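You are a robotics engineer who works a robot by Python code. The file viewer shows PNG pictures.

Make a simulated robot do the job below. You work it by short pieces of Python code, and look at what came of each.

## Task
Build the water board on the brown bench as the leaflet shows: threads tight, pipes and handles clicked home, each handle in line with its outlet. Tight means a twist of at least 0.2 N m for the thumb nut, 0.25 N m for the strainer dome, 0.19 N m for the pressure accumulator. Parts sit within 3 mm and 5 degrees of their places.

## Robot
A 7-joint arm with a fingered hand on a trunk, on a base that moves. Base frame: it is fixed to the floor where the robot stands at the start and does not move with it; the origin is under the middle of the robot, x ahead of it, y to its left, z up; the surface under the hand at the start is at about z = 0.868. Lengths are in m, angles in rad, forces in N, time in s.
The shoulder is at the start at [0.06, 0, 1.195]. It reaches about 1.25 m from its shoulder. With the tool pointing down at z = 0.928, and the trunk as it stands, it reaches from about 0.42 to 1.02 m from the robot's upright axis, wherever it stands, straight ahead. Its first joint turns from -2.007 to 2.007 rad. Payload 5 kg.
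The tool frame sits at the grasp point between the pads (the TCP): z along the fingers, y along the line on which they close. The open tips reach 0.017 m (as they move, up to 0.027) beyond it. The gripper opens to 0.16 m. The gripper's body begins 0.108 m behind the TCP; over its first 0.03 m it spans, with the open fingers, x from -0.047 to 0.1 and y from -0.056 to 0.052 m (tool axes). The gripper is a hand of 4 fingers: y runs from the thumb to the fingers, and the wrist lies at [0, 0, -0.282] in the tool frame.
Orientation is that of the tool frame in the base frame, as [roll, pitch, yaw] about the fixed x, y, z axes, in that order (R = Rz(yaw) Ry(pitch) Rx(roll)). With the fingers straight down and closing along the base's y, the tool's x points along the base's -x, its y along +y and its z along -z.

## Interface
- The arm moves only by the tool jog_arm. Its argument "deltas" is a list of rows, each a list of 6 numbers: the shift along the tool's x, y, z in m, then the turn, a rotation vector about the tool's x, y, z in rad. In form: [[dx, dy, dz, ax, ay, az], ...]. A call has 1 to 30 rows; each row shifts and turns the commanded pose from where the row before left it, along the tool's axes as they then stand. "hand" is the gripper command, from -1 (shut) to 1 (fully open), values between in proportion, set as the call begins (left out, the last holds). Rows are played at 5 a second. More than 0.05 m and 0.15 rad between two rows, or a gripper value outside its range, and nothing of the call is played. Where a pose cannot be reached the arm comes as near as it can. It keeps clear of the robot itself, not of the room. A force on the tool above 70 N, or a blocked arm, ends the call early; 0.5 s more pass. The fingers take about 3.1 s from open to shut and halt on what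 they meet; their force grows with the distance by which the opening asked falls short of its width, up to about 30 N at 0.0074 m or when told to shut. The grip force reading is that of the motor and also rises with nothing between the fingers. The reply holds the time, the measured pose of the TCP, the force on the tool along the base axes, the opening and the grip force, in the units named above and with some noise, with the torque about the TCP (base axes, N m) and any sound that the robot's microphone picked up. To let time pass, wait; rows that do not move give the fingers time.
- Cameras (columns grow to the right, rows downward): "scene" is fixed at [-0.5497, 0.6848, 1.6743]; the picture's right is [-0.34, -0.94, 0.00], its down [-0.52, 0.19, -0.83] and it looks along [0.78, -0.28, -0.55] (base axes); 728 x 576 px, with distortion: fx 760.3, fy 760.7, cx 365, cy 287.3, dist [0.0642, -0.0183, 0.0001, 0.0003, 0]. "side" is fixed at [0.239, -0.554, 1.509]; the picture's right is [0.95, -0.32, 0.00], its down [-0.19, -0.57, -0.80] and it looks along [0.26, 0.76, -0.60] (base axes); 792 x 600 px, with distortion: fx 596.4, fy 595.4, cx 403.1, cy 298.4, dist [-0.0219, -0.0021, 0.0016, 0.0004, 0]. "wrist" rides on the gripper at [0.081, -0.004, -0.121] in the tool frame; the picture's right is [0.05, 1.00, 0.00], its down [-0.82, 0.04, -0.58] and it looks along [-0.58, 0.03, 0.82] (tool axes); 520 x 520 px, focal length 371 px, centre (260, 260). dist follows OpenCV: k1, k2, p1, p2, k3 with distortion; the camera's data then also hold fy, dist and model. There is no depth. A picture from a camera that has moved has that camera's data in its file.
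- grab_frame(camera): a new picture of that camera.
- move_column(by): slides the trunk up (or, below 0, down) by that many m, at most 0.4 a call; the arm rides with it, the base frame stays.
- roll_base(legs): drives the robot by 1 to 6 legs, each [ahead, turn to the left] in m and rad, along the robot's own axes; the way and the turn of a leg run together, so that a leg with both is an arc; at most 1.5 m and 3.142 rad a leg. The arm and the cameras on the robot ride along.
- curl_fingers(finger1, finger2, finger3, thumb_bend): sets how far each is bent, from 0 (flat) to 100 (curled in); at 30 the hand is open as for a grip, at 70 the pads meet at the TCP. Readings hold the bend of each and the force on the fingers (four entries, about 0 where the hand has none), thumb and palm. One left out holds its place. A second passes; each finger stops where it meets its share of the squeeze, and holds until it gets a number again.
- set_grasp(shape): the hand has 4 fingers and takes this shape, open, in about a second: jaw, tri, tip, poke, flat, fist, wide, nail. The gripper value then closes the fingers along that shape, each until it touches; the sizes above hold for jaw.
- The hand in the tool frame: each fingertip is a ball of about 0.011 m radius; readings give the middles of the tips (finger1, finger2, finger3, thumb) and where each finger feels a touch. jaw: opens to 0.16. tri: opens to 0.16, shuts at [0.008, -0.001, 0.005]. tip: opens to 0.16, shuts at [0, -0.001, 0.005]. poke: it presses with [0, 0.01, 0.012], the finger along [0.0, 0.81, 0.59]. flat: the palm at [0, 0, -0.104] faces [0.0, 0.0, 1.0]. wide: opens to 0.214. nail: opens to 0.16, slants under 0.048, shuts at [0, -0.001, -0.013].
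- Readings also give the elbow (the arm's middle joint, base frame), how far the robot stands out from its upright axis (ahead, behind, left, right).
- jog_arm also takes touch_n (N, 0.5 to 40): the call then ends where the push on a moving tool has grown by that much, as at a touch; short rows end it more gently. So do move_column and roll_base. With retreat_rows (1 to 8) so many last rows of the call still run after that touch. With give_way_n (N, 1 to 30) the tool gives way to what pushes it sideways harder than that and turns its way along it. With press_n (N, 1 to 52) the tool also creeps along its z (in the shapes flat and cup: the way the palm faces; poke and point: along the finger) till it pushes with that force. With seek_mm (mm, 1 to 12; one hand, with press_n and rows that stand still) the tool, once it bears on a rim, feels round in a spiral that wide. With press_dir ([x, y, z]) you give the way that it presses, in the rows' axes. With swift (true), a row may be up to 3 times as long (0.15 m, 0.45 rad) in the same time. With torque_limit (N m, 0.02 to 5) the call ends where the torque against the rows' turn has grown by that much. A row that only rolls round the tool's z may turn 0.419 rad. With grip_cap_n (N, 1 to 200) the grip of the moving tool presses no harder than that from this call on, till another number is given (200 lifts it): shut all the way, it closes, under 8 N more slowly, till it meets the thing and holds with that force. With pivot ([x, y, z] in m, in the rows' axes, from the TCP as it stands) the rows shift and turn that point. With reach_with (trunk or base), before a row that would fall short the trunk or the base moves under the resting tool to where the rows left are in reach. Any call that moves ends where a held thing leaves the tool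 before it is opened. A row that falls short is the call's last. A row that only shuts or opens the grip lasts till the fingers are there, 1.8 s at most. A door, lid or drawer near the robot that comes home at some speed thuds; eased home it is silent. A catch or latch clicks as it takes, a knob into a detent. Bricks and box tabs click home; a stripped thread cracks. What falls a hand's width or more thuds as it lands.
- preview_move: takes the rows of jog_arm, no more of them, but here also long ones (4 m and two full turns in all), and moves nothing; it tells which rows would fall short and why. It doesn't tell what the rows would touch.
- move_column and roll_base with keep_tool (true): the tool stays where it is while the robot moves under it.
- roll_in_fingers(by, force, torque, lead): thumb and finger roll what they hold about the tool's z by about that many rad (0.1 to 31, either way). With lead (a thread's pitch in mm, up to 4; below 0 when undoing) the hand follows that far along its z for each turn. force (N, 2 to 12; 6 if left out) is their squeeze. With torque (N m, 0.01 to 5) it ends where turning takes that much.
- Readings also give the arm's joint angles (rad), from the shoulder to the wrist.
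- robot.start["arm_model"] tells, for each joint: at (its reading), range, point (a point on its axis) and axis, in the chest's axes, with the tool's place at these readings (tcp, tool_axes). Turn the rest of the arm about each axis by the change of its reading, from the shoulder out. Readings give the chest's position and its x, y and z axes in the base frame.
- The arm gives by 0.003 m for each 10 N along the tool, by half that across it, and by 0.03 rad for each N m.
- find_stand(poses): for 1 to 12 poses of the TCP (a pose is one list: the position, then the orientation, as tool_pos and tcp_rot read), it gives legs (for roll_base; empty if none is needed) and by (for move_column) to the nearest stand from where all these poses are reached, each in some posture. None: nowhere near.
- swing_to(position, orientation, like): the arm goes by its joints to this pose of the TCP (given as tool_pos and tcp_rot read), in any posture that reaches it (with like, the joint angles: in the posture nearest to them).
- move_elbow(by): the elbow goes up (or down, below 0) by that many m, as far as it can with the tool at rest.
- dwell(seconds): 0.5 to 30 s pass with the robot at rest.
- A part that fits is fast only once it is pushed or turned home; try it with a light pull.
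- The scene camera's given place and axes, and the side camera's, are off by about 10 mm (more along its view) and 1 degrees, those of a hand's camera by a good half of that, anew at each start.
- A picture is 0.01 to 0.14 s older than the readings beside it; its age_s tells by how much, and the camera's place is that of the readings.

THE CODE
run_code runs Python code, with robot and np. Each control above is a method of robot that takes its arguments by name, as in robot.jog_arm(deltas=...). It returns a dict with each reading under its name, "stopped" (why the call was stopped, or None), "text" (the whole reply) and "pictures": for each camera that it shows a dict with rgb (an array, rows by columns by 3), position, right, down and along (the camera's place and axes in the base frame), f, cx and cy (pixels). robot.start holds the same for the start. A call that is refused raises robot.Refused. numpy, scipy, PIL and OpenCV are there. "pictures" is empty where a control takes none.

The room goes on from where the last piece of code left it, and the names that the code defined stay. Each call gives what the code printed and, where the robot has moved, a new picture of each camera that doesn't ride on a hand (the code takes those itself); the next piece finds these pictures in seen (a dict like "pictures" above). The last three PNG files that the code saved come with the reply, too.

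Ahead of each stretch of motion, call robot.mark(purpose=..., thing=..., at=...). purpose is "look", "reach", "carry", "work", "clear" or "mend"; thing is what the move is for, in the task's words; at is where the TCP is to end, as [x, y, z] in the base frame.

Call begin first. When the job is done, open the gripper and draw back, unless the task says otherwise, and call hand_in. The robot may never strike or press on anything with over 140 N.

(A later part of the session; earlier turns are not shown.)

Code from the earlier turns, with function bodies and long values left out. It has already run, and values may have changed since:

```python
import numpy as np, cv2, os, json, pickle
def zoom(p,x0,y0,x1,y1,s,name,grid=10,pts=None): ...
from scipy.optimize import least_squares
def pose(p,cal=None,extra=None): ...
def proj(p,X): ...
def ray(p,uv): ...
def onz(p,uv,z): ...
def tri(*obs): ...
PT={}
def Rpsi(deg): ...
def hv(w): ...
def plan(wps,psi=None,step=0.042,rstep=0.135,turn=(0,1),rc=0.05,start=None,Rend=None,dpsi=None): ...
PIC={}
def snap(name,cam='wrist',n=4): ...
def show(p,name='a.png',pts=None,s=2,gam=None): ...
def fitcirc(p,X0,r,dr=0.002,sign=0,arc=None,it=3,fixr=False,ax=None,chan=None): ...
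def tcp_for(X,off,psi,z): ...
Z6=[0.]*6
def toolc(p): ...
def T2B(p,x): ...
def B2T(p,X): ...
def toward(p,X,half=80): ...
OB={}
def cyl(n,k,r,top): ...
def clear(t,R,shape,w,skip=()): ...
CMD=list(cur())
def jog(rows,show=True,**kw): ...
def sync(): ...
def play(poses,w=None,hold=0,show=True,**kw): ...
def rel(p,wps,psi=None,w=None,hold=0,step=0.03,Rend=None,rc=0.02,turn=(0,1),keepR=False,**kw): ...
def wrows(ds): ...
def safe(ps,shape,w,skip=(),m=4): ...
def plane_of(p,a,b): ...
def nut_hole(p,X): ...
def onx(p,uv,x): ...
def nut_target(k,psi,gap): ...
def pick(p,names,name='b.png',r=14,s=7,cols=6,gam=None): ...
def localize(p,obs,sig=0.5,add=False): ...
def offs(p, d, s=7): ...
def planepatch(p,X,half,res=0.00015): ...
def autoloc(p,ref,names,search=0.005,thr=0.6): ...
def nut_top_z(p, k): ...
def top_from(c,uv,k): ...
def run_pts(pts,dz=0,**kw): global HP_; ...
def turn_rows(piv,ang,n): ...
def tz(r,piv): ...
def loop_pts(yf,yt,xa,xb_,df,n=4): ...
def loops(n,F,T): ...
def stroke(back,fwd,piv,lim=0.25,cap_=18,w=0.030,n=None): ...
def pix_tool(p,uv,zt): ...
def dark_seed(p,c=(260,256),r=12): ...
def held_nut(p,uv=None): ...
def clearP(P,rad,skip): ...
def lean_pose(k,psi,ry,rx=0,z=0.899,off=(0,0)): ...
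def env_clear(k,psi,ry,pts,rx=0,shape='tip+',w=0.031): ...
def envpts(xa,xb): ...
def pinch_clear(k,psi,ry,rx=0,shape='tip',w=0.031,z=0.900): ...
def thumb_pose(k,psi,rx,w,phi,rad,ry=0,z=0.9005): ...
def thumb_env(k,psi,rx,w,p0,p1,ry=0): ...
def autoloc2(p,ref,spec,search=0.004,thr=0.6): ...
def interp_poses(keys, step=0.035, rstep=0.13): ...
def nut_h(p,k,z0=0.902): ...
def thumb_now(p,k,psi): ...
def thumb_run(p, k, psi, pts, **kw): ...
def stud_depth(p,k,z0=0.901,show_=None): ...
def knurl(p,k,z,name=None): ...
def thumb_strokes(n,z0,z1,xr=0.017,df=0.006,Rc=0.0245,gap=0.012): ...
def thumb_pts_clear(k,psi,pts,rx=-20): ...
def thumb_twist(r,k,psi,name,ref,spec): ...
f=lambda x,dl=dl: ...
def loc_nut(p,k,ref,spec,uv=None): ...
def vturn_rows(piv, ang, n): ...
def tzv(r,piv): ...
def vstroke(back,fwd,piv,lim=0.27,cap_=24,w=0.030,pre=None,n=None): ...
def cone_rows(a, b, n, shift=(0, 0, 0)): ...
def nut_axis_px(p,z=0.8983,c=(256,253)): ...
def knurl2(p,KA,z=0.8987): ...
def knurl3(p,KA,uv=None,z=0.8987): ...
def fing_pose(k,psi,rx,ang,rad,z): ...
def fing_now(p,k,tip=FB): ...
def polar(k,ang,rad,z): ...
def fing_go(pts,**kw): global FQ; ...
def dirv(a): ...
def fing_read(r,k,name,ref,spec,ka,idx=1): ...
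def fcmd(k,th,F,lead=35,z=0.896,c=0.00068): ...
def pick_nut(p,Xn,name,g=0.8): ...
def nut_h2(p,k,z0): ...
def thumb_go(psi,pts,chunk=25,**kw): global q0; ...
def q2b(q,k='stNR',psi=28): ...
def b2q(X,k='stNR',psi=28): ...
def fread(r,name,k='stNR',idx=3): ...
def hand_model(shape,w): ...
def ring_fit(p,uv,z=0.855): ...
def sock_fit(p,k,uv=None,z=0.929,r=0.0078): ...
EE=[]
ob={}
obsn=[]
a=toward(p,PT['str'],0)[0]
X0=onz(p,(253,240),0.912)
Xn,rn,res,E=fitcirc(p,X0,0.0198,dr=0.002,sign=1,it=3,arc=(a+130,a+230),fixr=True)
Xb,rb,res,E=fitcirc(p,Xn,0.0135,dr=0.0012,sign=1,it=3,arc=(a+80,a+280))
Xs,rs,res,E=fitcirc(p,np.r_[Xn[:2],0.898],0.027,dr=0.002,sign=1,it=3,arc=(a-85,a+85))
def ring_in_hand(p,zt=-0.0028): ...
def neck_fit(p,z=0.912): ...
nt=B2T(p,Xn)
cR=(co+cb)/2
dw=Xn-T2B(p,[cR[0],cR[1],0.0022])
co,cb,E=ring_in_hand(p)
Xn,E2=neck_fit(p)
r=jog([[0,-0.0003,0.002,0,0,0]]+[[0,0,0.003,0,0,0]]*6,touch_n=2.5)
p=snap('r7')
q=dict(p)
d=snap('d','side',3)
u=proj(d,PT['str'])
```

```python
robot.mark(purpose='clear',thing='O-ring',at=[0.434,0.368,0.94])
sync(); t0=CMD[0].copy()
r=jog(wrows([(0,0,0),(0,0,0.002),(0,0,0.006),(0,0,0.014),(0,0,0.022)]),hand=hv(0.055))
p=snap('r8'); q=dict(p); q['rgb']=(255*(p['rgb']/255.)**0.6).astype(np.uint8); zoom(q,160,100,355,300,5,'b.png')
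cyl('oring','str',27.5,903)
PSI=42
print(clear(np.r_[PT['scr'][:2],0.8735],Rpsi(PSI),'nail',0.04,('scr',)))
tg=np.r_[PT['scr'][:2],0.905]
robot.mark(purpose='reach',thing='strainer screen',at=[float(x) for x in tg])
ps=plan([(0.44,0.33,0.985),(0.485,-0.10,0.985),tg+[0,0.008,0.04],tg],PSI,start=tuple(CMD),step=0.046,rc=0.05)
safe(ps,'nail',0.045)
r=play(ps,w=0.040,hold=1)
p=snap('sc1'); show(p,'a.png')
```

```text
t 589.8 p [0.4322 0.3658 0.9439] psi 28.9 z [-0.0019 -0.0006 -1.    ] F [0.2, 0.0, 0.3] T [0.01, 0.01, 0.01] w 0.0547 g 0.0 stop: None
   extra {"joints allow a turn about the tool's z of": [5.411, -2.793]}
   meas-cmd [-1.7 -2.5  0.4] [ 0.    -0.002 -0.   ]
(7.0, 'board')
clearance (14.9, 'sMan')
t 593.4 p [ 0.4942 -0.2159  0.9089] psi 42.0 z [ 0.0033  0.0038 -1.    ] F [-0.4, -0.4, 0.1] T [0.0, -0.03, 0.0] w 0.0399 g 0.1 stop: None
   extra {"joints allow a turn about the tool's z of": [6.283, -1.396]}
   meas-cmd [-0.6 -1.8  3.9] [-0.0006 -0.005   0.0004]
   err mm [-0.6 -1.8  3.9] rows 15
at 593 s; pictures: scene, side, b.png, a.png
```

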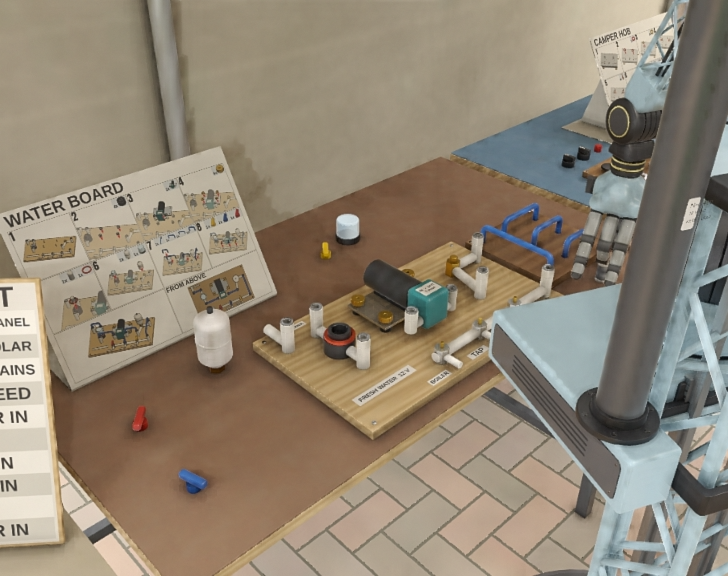

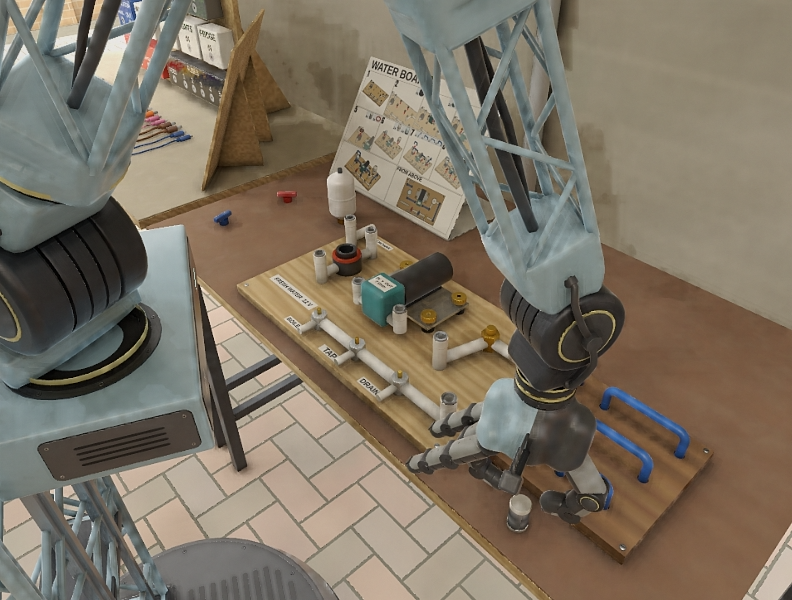

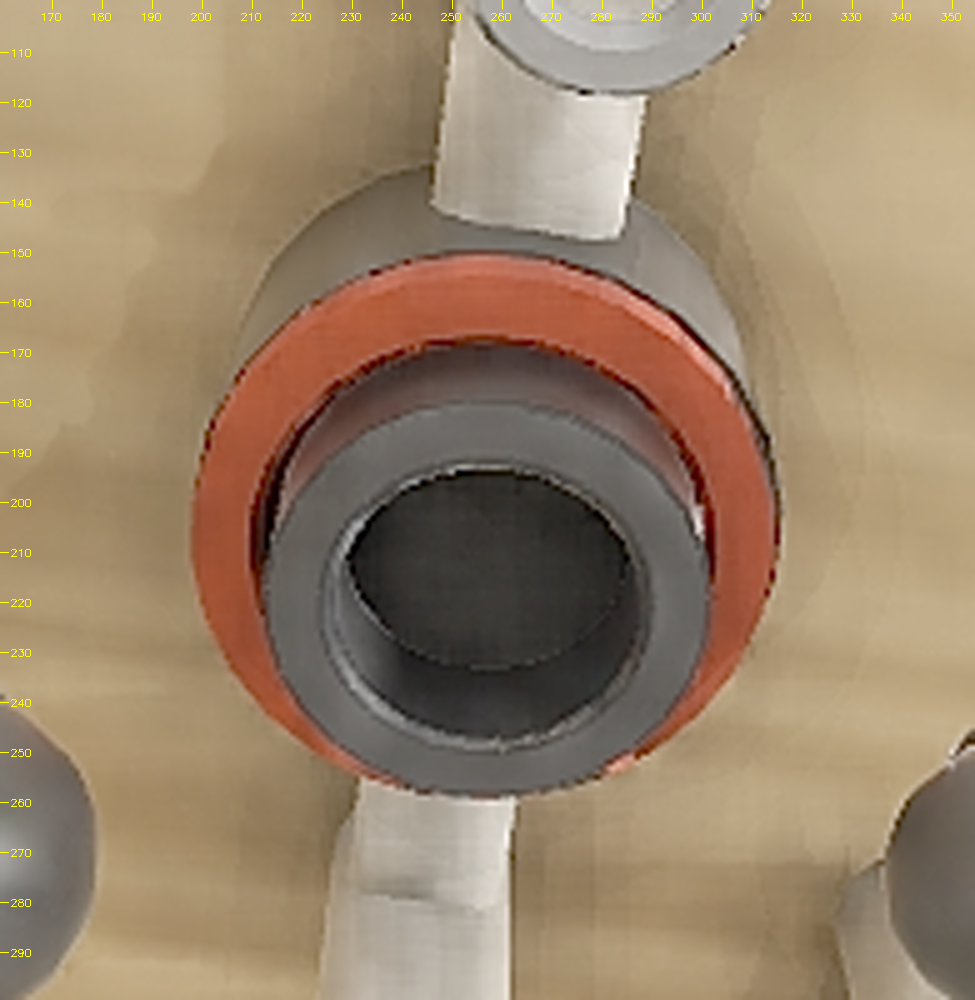

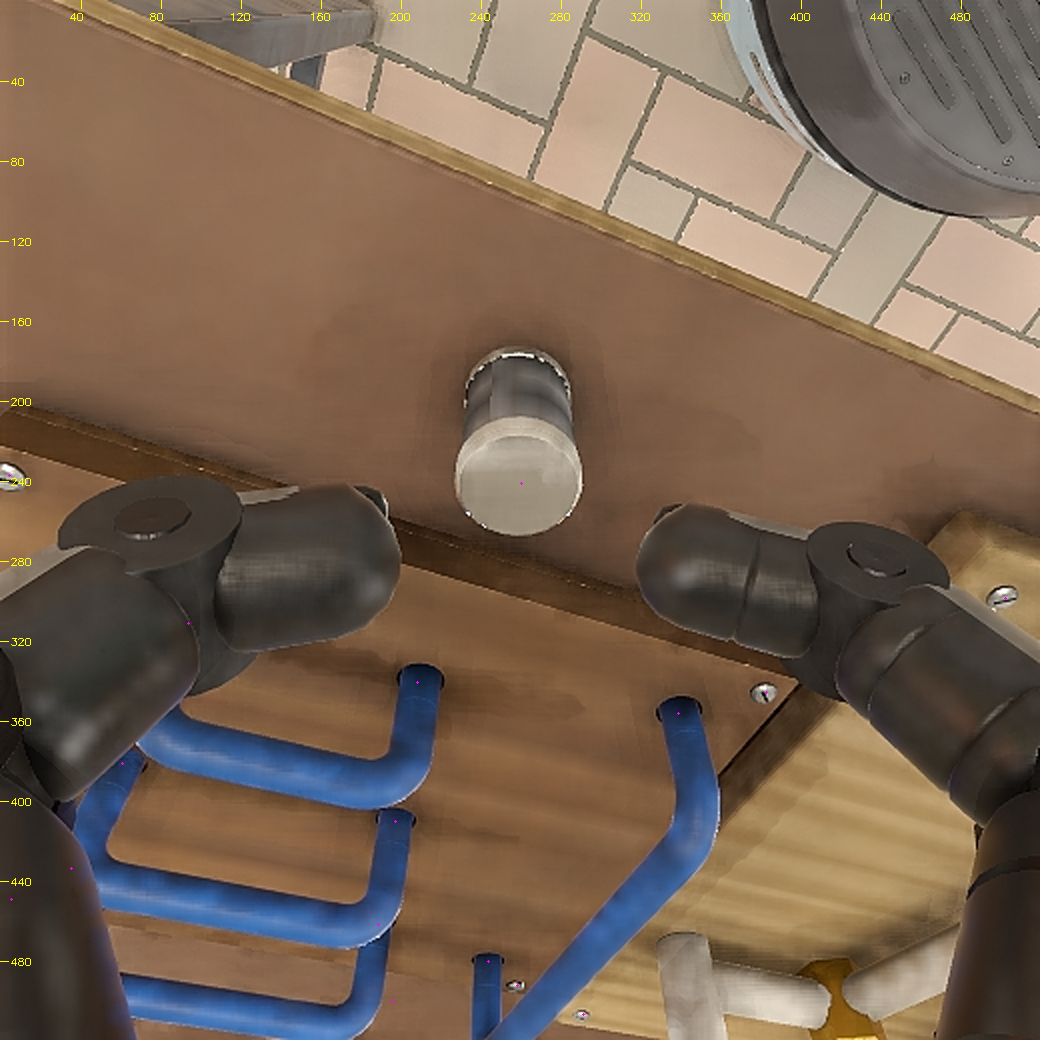

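```python
p=PIC['sc1']
a=toward(p,PT['scr'],0)[0]
Xb,rb,res,E2=fitcirc(p,onz(p,(258.5,198),0.850),0.0128,dr=0.0015,sign=-1,it=4,arc=(a-80,a+80)); print('bottom',np.round(Xb,4),rb,res)
for z in (0.890,0.892,0.894):
    Xt,rt,res,E=fitcirc(p,onz(p,(259.5,241),z),0.0128,dr=0.002,sign=-1,it=4,arc=(a+70,a+290)); print(z,np.round(Xt,4),rt,res,np.round(B2T(p,Xt),4))
zoom(p,215,160,305,280,9,'a.png',pts=np.r_[E,E2])
print(np.round(tri((p,proj(p,Xt)),(PIC['d5'],proj(PIC['d5'],PT['scr']))),4))
```

```text
bottom [ 0.4958 -0.2137  0.85  ] 0.01318078450434903 6.911662789182808e-05
0.89 [ 0.4963 -0.2132  0.89  ] 0.01327344381720889 8.226445257299327e-05 [-0.0023 -0.0007  0.0183]
0.892 [ 0.4954 -0.2141  0.892 ] 0.013063217872862479 8.356197847689435e-05 [-0.0011 -0.0008  0.0163]
0.894 [ 0.4945 -0.215   0.894 ] 0.012859770719758556 8.303868396821509e-05 [ 0.0002 -0.0008  0.0143]
[ 0.4941 -0.2153  0.8945]
at 593 s; pictures: a.png
```

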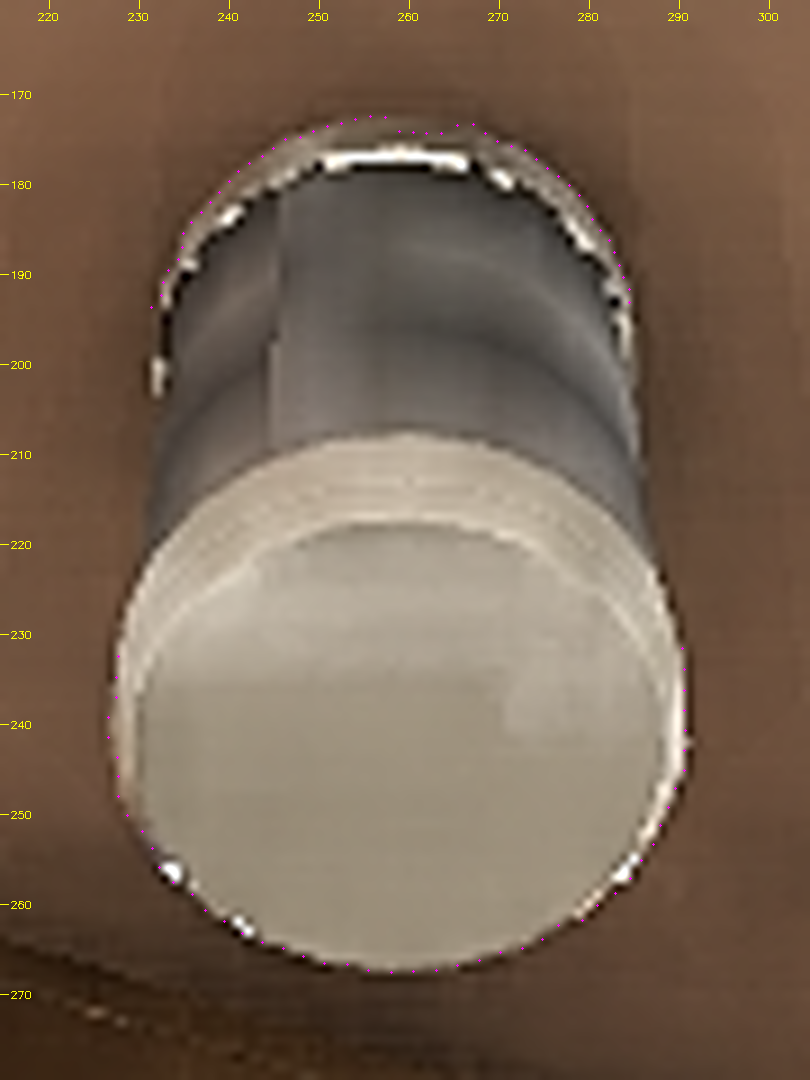

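```python
PT['scr']=np.array([0.4957,-0.2138,0.8925])
tg=tcp_for(PT['scr'],(0,-0.0015),PSI,0.8725)
print(clear(tg,Rpsi(PSI),'nail',0.04,('scr',)))
r=rel(p,[tg+[0,0,0.015],tg],psi=PSI,hold=1,step=0.02)
p=snap('sc2')
Xt,rt,res,E=fitcirc(p,np.r_[PT['scr'][:2],0.8912],0.0131,dr=0.002,sign=-1,it=4,arc=(a+110,a+250),fixr=True); print(np.round(Xt,4),np.round(B2T(p,Xt),4))
zoom(p,150,180,370,380,4,'a.png',pts=E)
```

```text
(6.0, 'board')
t 594.3 p [ 0.4945 -0.2123  0.8718] psi 41.9 z [ 0.0002 -0.0033 -1.    ] F [-0.1, 0.1, -0.4] T [0.0, -0.04, -0.01] w 0.0399 g 0.0 stop: None
   extra {"joints allow a turn about the tool's z of": [6.283, -1.396]}
   meas-cmd [-0.7  0.7  1.9] [0.0024 0.0001 0.0011]
   err mm [-0.2  0.4 -0.7]
[ 0.4942 -0.2129  0.8912] [ 0.0003 -0.0014 -0.0201]
at 594 s; pictures: scene, side, a.png
```

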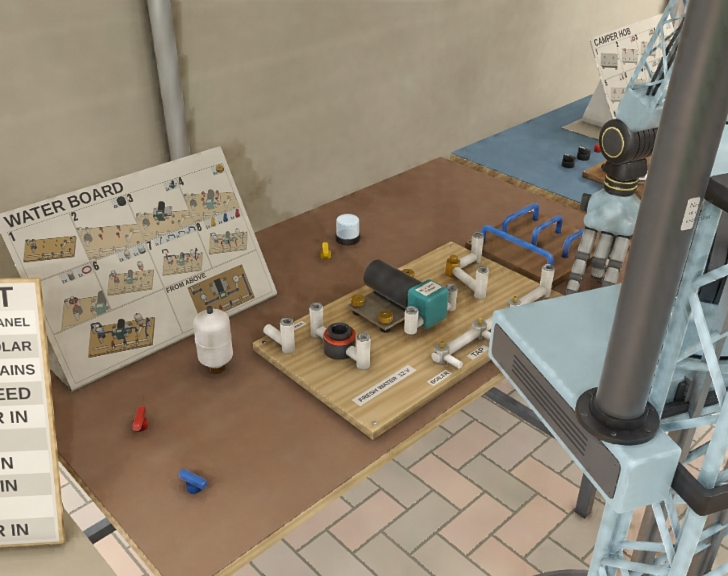

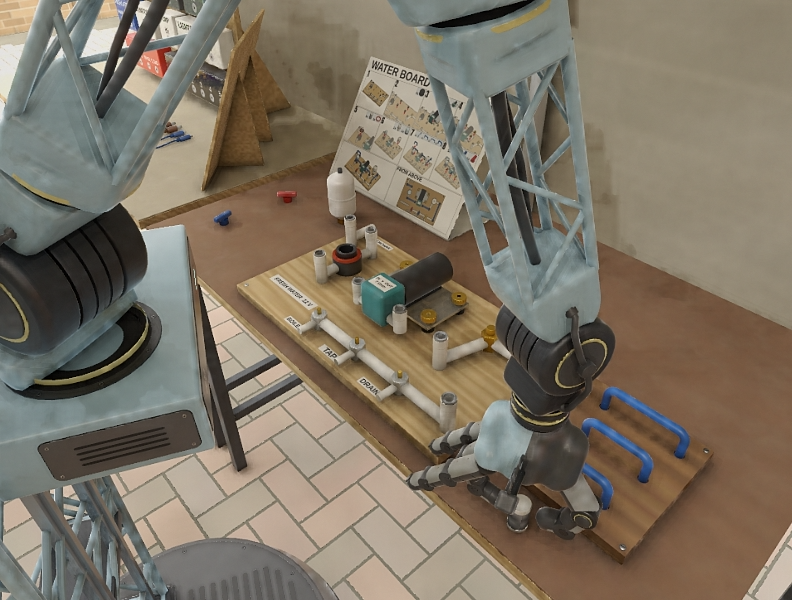

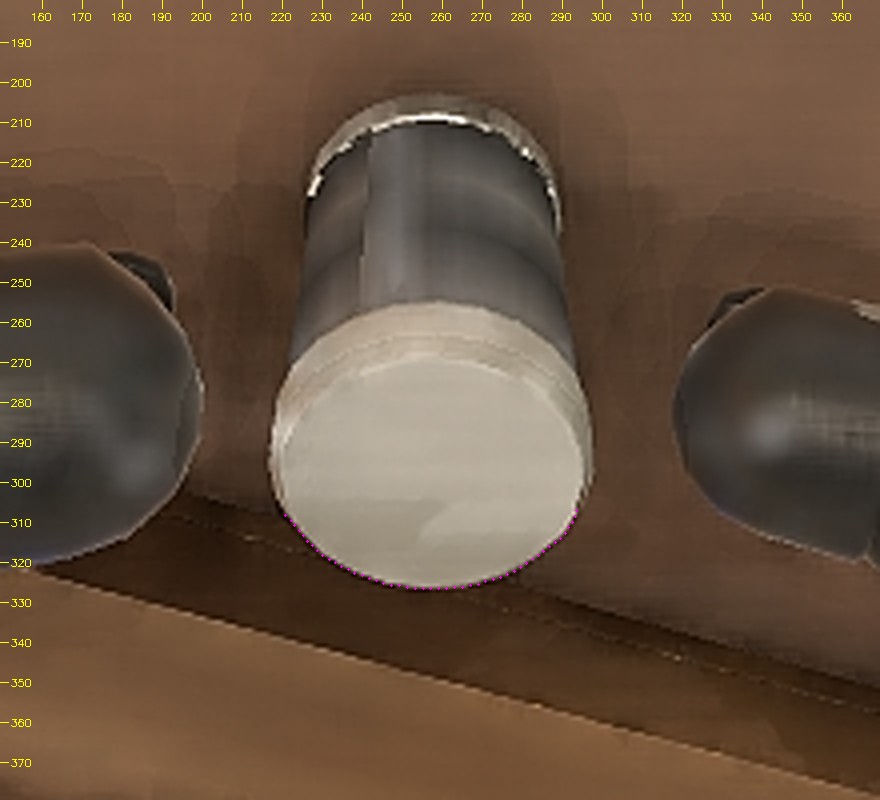

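```python
r=jog([Z6]*3,hand=-1,grip_cap_n=6)
print(r['fingertips'],r.get('touch'),r['finger forces'])
assert 0.018<r['gripper_width']<0.028
p=snap('sc3')
def scr_in_hand(p,ztop=-0.0200,zbot=0.0212):
    t,R=toolc(p); ax=(R[:,0],R[:,1])
    Xt,rt,res,E=fitcirc(p,T2B(p,[0.0003,-0.0014,ztop]),0.0131,dr=0.002,sign=-1,it=4,arc=(120,240),fixr=True,ax=ax)
    Xb,rb,res,E2=fitcirc(p,T2B(p,[0.0003,-0.0014,zbot]),0.0131,dr=0.0015,sign=0,it=4,arc=(-75,75),fixr=True,ax=ax)
    return B2T(p,Xt),B2T(p,Xb),np.r_[E,E2]
ct,cb,E=scr_in_hand(p); print(np.round(ct*1000,1),np.round(cb*1000,1))
OB.pop('scr',None); PT['str']=np.array([0.4333,0.3660,0.912])
PSI=30; tg=tcp_for(PT['str'],cb[:2],PSI,0.941)
robot.mark(purpose='carry',thing='strainer screen',at=[float(tg[0]),float(tg[1]),0.919])
sync(); t0=CMD[0].copy()
ps=plan([t0+[0,0,0.06],(0.485,-0.13,0.992),(0.445,0.30,0.992),tg+[0,-0.005,0.025],tg],PSI,start=tuple(CMD),step=0.044,rc=0.04)
safe(ps,'nail',0.024)
r=play(ps,hold=2)
print(r['fingertips'],r.get('touch'),r['finger forces'])
p=snap('sc4'); ct,cb,E=scr_in_hand(p); print(np.round(ct*1000,1),np.round(cb*1000,1))
q=dict(p); q['rgb']=(255*(p['rgb']/255.)**0.7).astype(np.uint8); zoom(q,170,130,350,345,5,'a.png',pts=E)
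```

```text
t 596.4 p [ 0.4947 -0.2122  0.8719] psi 41.9 z [ 0.0002 -0.0033 -1.    ] F [0.5, 0.3, -0.5] T [0.02, 0.02, 0.0] w 0.0199 g 6.0 stop: None
   extra {'mean force': [-0.11, 0.07, -0.07], 'touch': [None, [-0.0002, 0.0112, -0.0123], None, [0.0006, -0.0142, -0.0158]], "joints allow a turn about the tool's z of": [6.283, -1.396]}
   meas-cmd [-0.4  0.6  1.6] [0.0018 0.0001 0.0008]
[[0.0294, 0.1086, -0.0025], [0.0005, 0.0188, -0.0123], [-0.0299, 0.1036, 0.0005], [-0.0001, -0.0243, -0.0141]] [None, [-0.0002, 0.0112, -0.0123], None, [0.0006, -0.0142, -0.0158]] [0.1, 4.9, 0.0, 0.0, 4.8, 0.0]
[ -0.1  -2.2 -20. ] [-2.  -2.6 21.2]
clearance (12.0, 'board')
t 600.4 p [0.4289 0.365  0.9406] psi 30.3 z [ 0.0001  0.0019 -1.    ] F [0.0, -0.9, -0.6] T [0.02, 0.0, 0.01] w 0.0199 g 6.4 stop: None
   extra {'mean force': [0.5, 0.09, -0.55], 'touch': [None, [0.0, 0.0107, -0.0138], None, [-0.0001, -0.0142, -0.0152]], "joints allow a turn about the tool's z of": [5.411, -2.793]}
   meas-cmd [-1.4 -2.2 -0.4] [-0.0016 -0.001  -0.006 ]
   err mm [-1.4 -2.2 -0.4] rows 17
[[0.0302, 0.0968, 0.0038], [0.0005, 0.0188, -0.0123], [-0.0299, 0.0956, 0.0042], [-0.0001, -0.0243, -0.0141]] [None, [0.0, 0.0107, -0.0138], None, [-0.0001, -0.0142, -0.0152]] [0.0, 4.9, 0.0, 0.1, 4.9, 0.0]
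[  0.1  -2.3 -20. ] [ 0.7 -3.1 21.2]
at 600 s; pictures: scene, side, a.png
```

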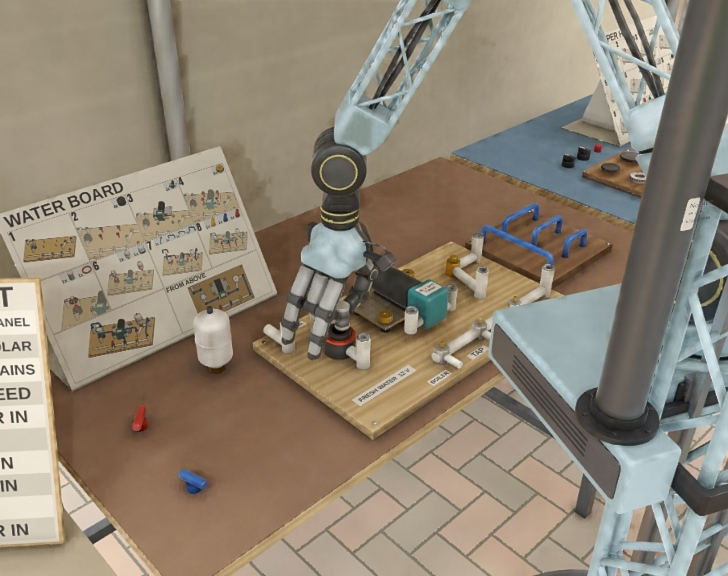

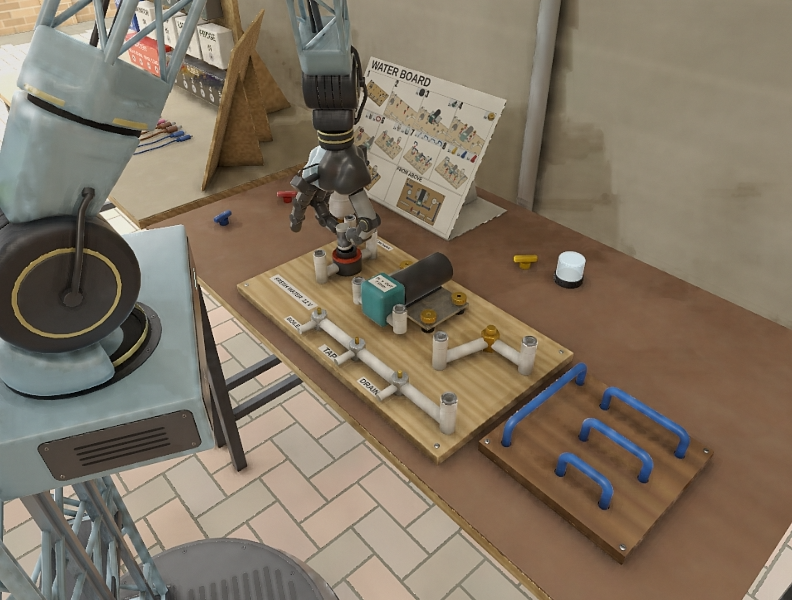

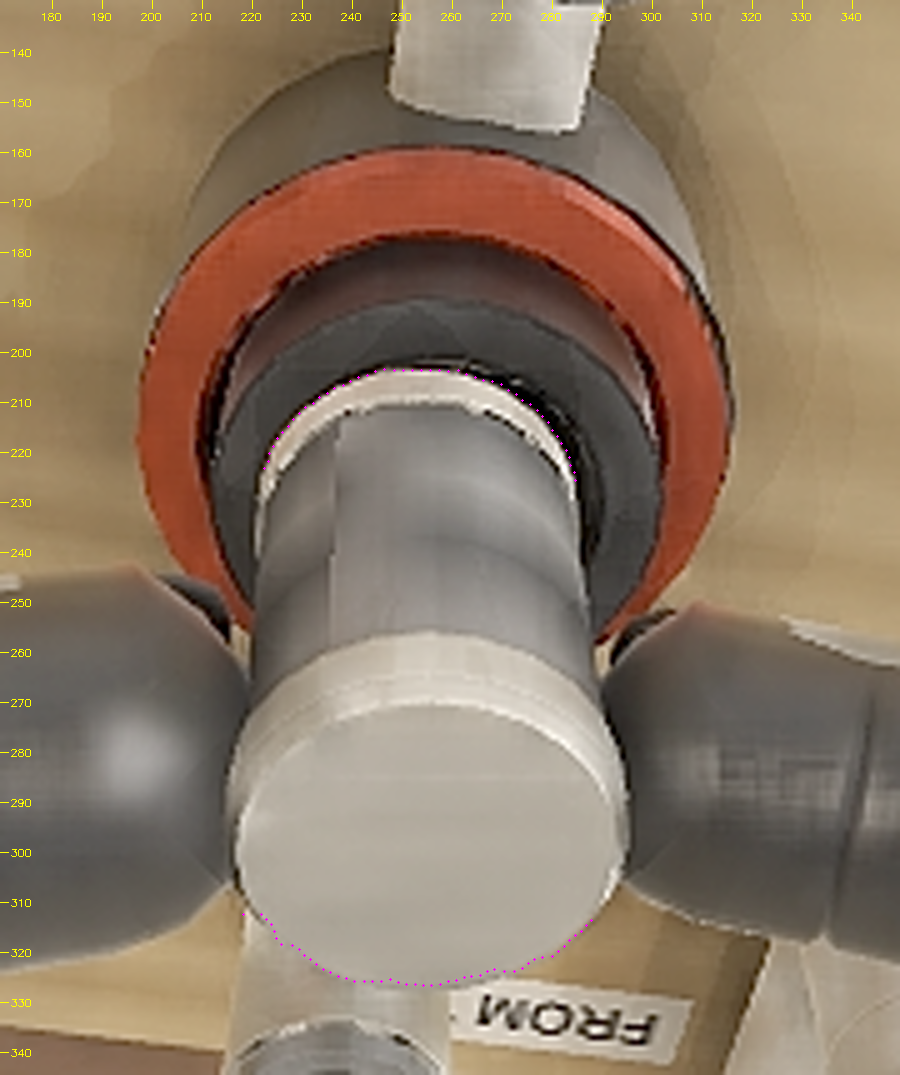

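```python
def neck_near(p,z=0.912,dr=0.0015,X0=None):
    X0=np.r_[PT['str'][:2],z] if X0 is None else X0; a=toward(p,X0,0)[0]
    Xn,rn,res,E=fitcirc(p,X0,0.0197,dr=dr,sign=0,it=4,arc=(a-95,a+95),fixr=True)
    return Xn,E
X0=onz(p,(257,228),0.912)
Xn,E2=neck_near(p,X0=X0); print(np.round(Xn,4),np.round(B2T(p,Xn)*1000,1))
zoom(q,190,160,330,270,7,'b.png',pts=np.r_[E,E2])
dw=Xn-T2B(p,cb); print(np.round(dw*1000,1))
sync(); d=np.r_[dw[:2]*0.85,dw[2]+0.003]
assert np.linalg.norm(dw[:2])<0.005
r=jog(wrows([d*0.7,d*0.3])+[Z6]*2)
p=snap('sc5'); ct,cb,E=scr_in_hand(p); 
Xn,E2=neck_near(p,X0=T2B(p,[cb[0],cb[1],cb[2]+0.003])*[1,1,0]+[0,0,0.912]); print(np.round(cb*1000,1),np.round(B2T(p,Xn)*1000,1),np.round(Xn,4))
q=dict(p); q['rgb']=(255*(p['rgb']/255.)**0.7).astype(np.uint8); zoom(q,190,160,330,280,7,'a.png',pts=np.r_[E,E2])
```

```text
[0.4301 0.3639 0.912 ] [-0.6 -1.7 28.4]
[ 0.4  1.9 -7.2]
t 601.3 p [0.4291 0.3674 0.9352] psi 30.3 z [ 0.0018  0.0029 -1.    ] F [0.8, 0.7, 0.1] T [-0.01, 0.01, -0.01] w 0.0199 g 6.0 stop: None
   extra {'mean force': [-0.35, -0.05, 0.01], 'touch': [None, [0.0002, 0.0108, -0.0128], None, [0.0004, -0.0141, -0.0149]], "joints allow a turn about the tool's z of": [5.411, -2.793]}
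   meas-cmd [-0.2  0.8 -1.2] [-0.    -0.002 -0.   ]
[ 0.7 -3.1 21.2] [ 1.  -3.1 24.1] [0.4301 0.3649 0.912 ]
at 601 s; pictures: scene, side, b.png, a.png
```

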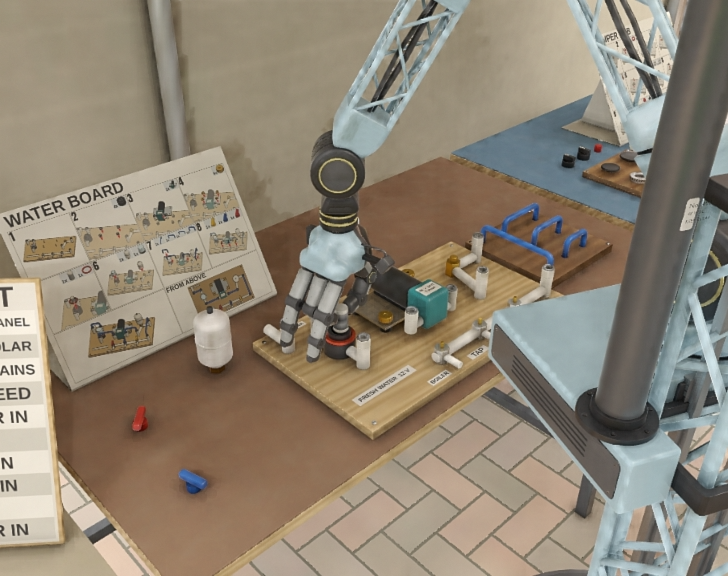

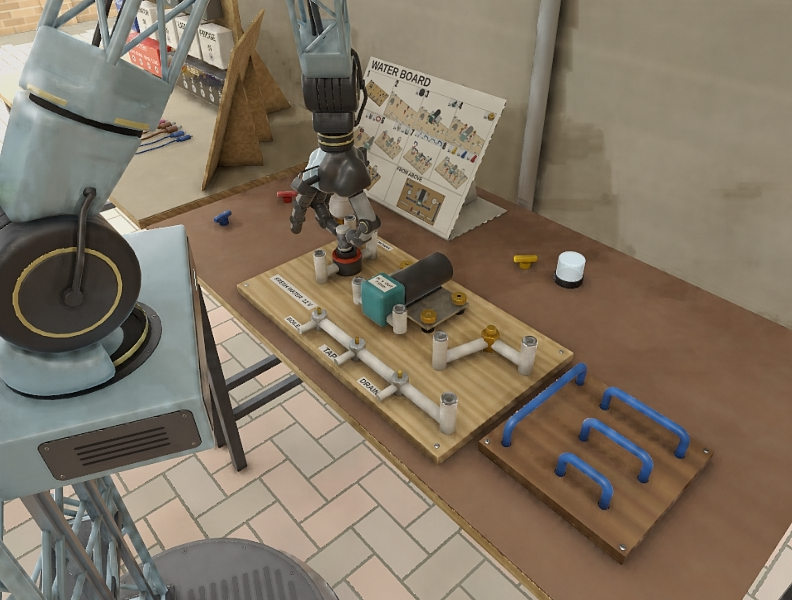

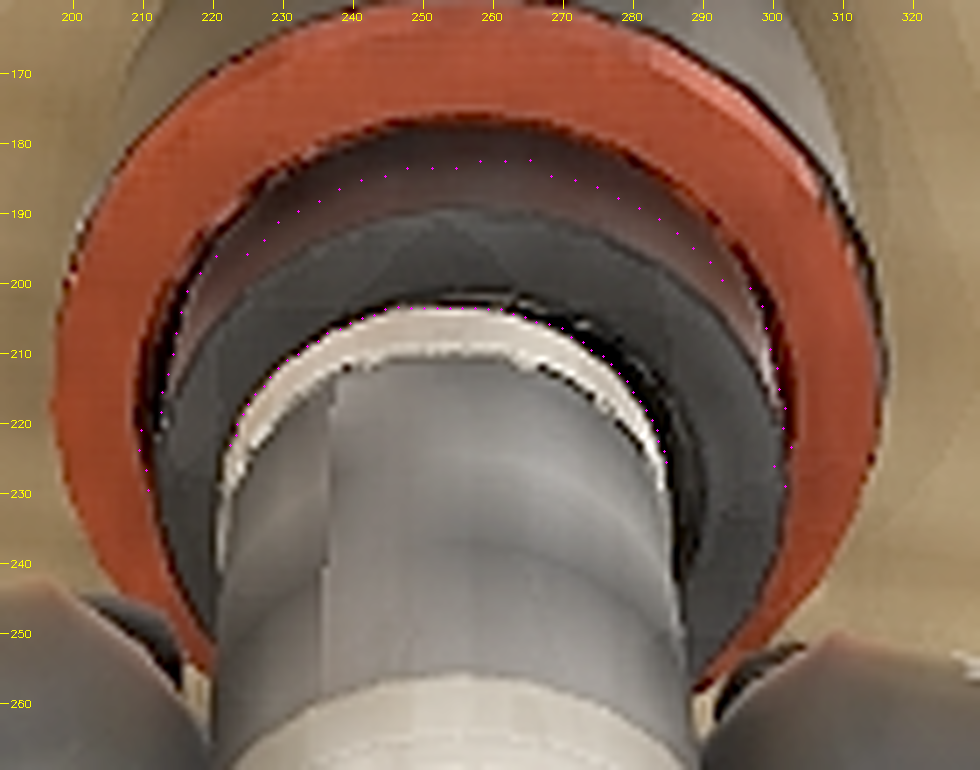

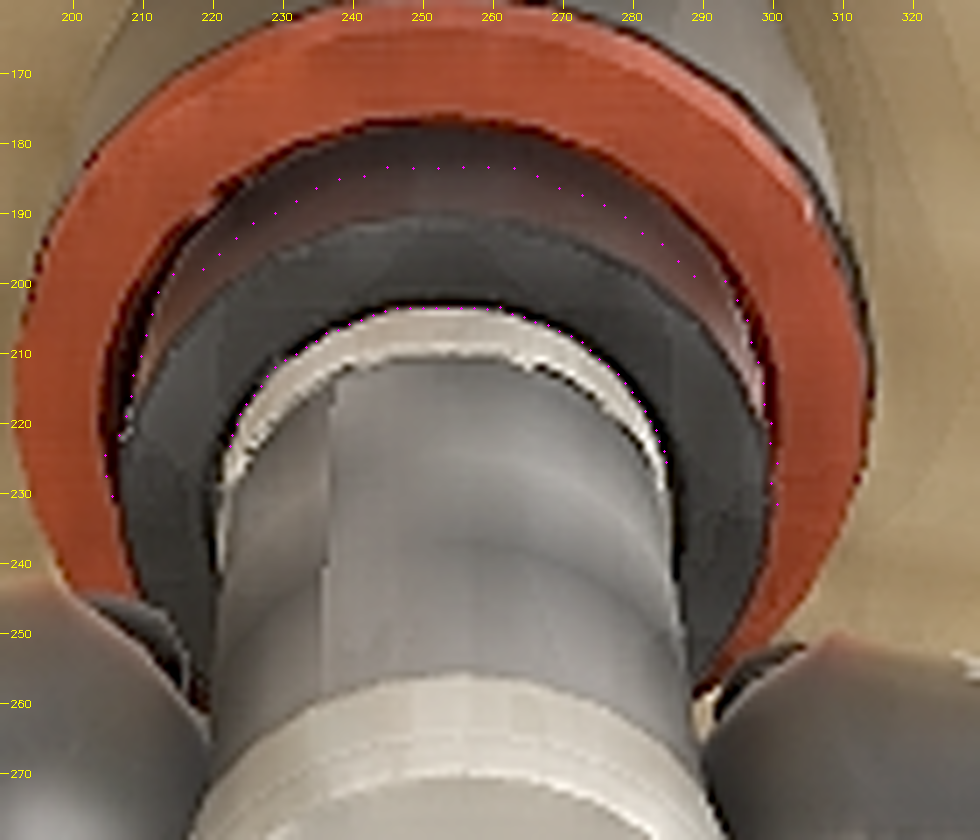

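```python
def circ3(p,uvs,z,r):
    P=np.array([onz(p,uv,z)[:2] for uv in uvs]); a=P.mean(0); C,_=pose(p); g=a+(a-C[:2])/np.linalg.norm(a-C[:2])*r*0.6
    s=least_squares(lambda x:np.linalg.norm(P-x,axis=1)-r,g,x_scale=0.001); return np.r_[s.x,z],s.fun
X0,f=circ3(p,[(254,190),(225,199),(210,218),(283,200),(297,220)],0.912,0.0197); print(np.round(X0,4),np.round(f*1000,2))
a=toward(p,X0,0)[0]
Xn,rn,res,E2=fitcirc(p,X0,0.0197,dr=0.0008,chan=(1,-0.5,-0.5),it=3,arc=(a-65,a+65),fixr=True); print(np.round(Xn,4),np.round(B2T(p,Xn)*1000,1),np.round(cb*1000,1))
zoom(q,190,160,330,280,7,'a.png',pts=np.r_[E,E2])
```

```text
[0.4326 0.3665 0.912 ] [ 0.28 -0.07 -0.31  0.02 -0.36]
[0.4327 0.3663 0.912 ] [-1.9 -3.2 24.1] [ 0.7 -3.1 21.2]
at 601 s; pictures: a.png
```

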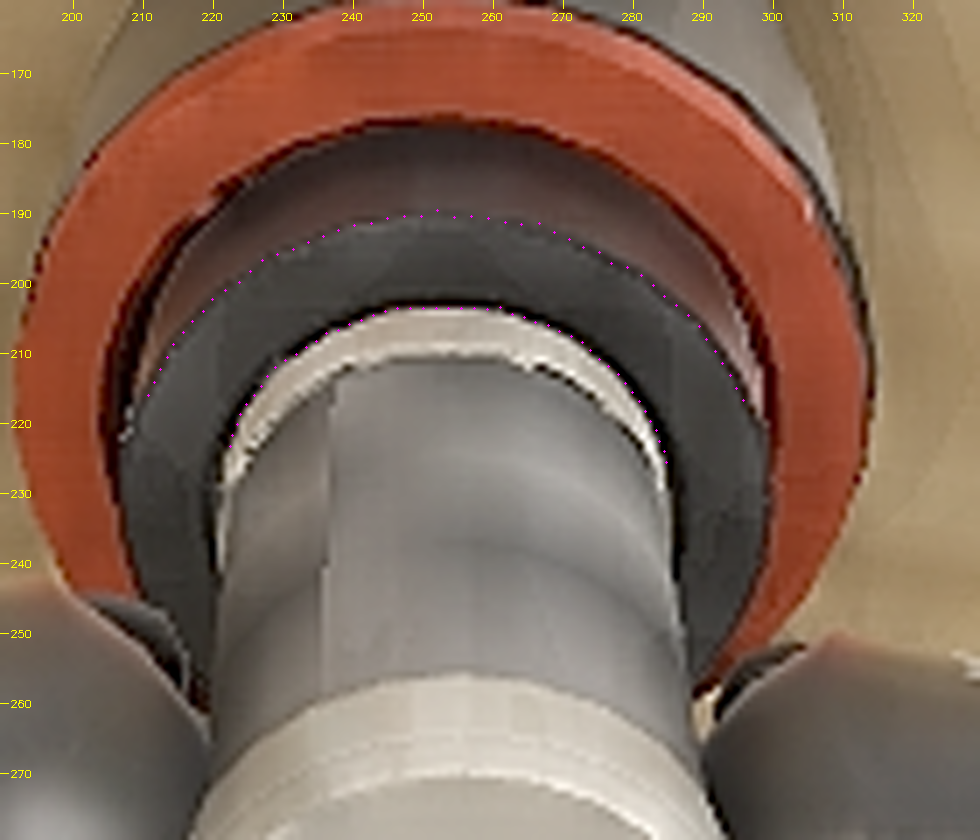

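```python
r=jog([[-0.0018,-0.0001,0.0003,0,0,0],[-0.0005,0,0.0007,0,0,0],[0,0,0.001,0,0,0]]+[[0,0,0.003,0,0,0]]*7,touch_n=2.5)
print(r['fingertips'],r.get('touch'),r['finger forces'])
p=snap('sc6'); 
q=dict(p); q['rgb']=(255*(p['rgb']/255.)**0.7).astype(np.uint8); zoom(q,170,150,350,345,5,'a.png')
d=snap('d','side',3); u=proj(d,PT['str']); zoom(d,u[0]-50,u[1]-45,u[0]+50,u[1]+35,8,'b.png')
```

```text
t 602.9 p [0.431  0.3683 0.9316] psi 30.3 z [ 0.0018  0.0029 -1.    ] F [-0.5, -0.1, 1.3] T [-0.01, 0.02, 0.02] w 0.0204 g 5.6 stop: stopped in row 5: the force on the tool changed by as much as was asked; the commanded pose now lies on the row's line, as far along as the tool got
   extra {'touch': [None, [0.0004, 0.0097, -0.0125], None, [-0.0004, -0.0141, -0.0146]], "joints allow a turn about the tool's z of": [5.411, -2.793], 'stopped in row 5': "the force on the tool changed by as much as was asked; the commanded pose now lies on the row's line, as far along as the tool got"}
   meas-cmd [-0.3  0.4 18.5] [-0.     -0.0015 -0.    ]
[[0.0302, 0.0968, 0.0038], [0.0004, 0.0192, -0.0127], [-0.0299, 0.0956, 0.0042], [-0.0001, -0.0243, -0.0141]] [None, [0.0004, 0.0097, -0.0125], None, [-0.0004, -0.0141, -0.0146]] [0.0, 5.5, 0.1, 0.0, 5.8, 0.1]
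at 603 s; pictures: scene, side, a.png, b.png
```

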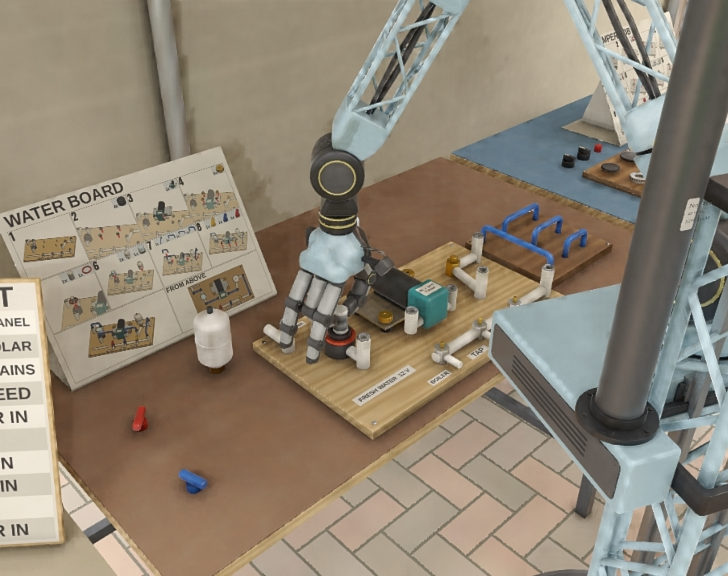

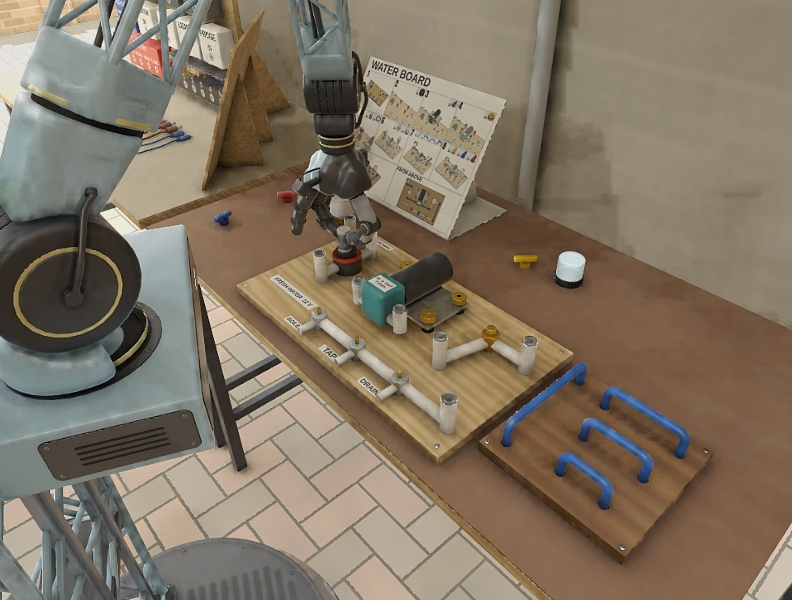

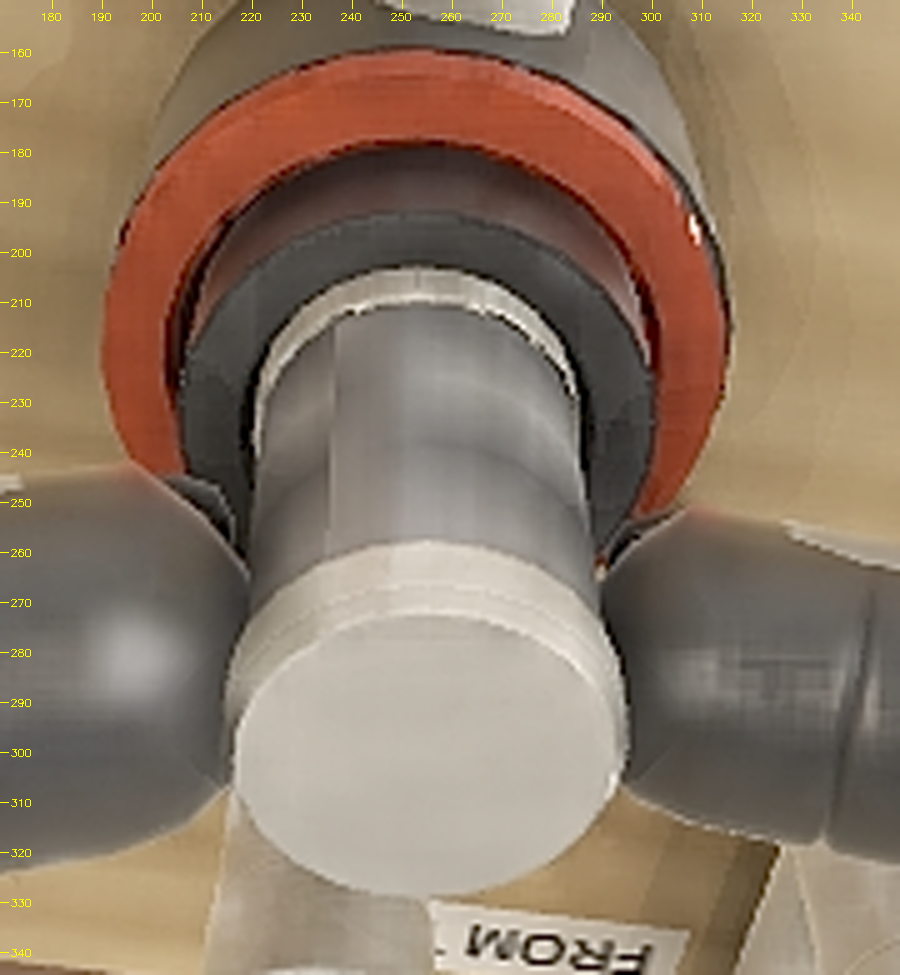

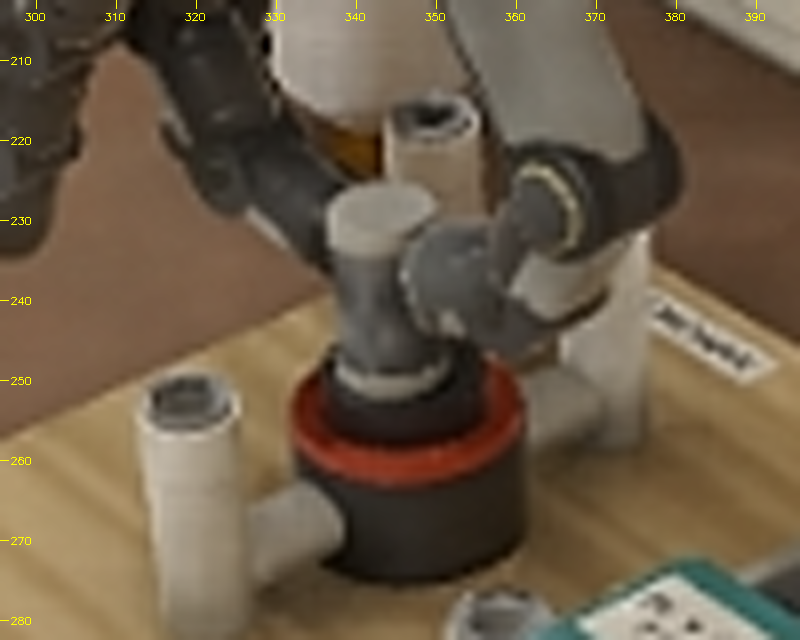

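```python
def neck_rim(p,uvs):
    X0,f=circ3(p,uvs,0.912,0.0197); a=toward(p,X0,0)[0]
    Xn,rn,res,E2=fitcirc(p,X0,0.0197,dr=0.0009,chan=(1,-0.5,-0.5),it=3,arc=(a-65,a+65),fixr=True); return Xn,E2
def neck_auto(p,X0):
    a=toward(p,X0,0)[0]
    Xn,rn,res,E2=fitcirc(p,X0,0.0197,dr=0.0025,chan=(1,-0.5,-0.5),it=4,arc=(a-60,a+60),fixr=True); return Xn,E2
Xn,E2=neck_auto(p,PT['str']); ct,cb,E=scr_in_hand(p); print(np.round(B2T(p,Xn)*1000,1),np.round(cb*1000,1))
dx=(B2T(p,Xn)-cb)[:2]; assert -0.0035<dx[0]<-0.001
r=jog([[dx[0]*0.3,dx[1]*0.3,-0.001,0,0,0],[dx[0]*0.7,dx[1]*0.7,0,0,0,0]]+[Z6]*2)
p=snap('sc7'); Xn,E2=neck_auto(p,PT['str']); ct,cb,E=scr_in_hand(p); print(np.round(B2T(p,Xn)*1000,1),np.round(cb*1000,1))
q=dict(p); q['rgb']=(255*(p['rgb']/255.)**0.7).astype(np.uint8); zoom(q,190,160,330,280,7,'a.png',pts=np.r_[E,E2])
```

```text
[-0.9 -3.4 20.4] [ 0.8 -3.2 21.2]
t 603.7 p [0.4323 0.3686 0.9339] psi 30.3 z [ 0.0018  0.0029 -1.    ] F [0.0, -0.6, 0.2] T [-0.02, -0.01, 0.02] w 0.0201 g 5.9 stop: None
   extra {'mean force': [-0.07, 0.35, -0.03], 'touch': [None, [-0.0004, 0.01, -0.0127], None, [-0.0005, -0.0138, -0.0148]], "joints allow a turn about the tool's z of": [5.411, -2.793]}
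   meas-cmd [-0.3 -0.4  1.3] [-0.  0. -0.]
[ 0.8 -3.5 21.2] [ 0.7 -3.1 21.2]
at 604 s; pictures: scene, side, a.png
```

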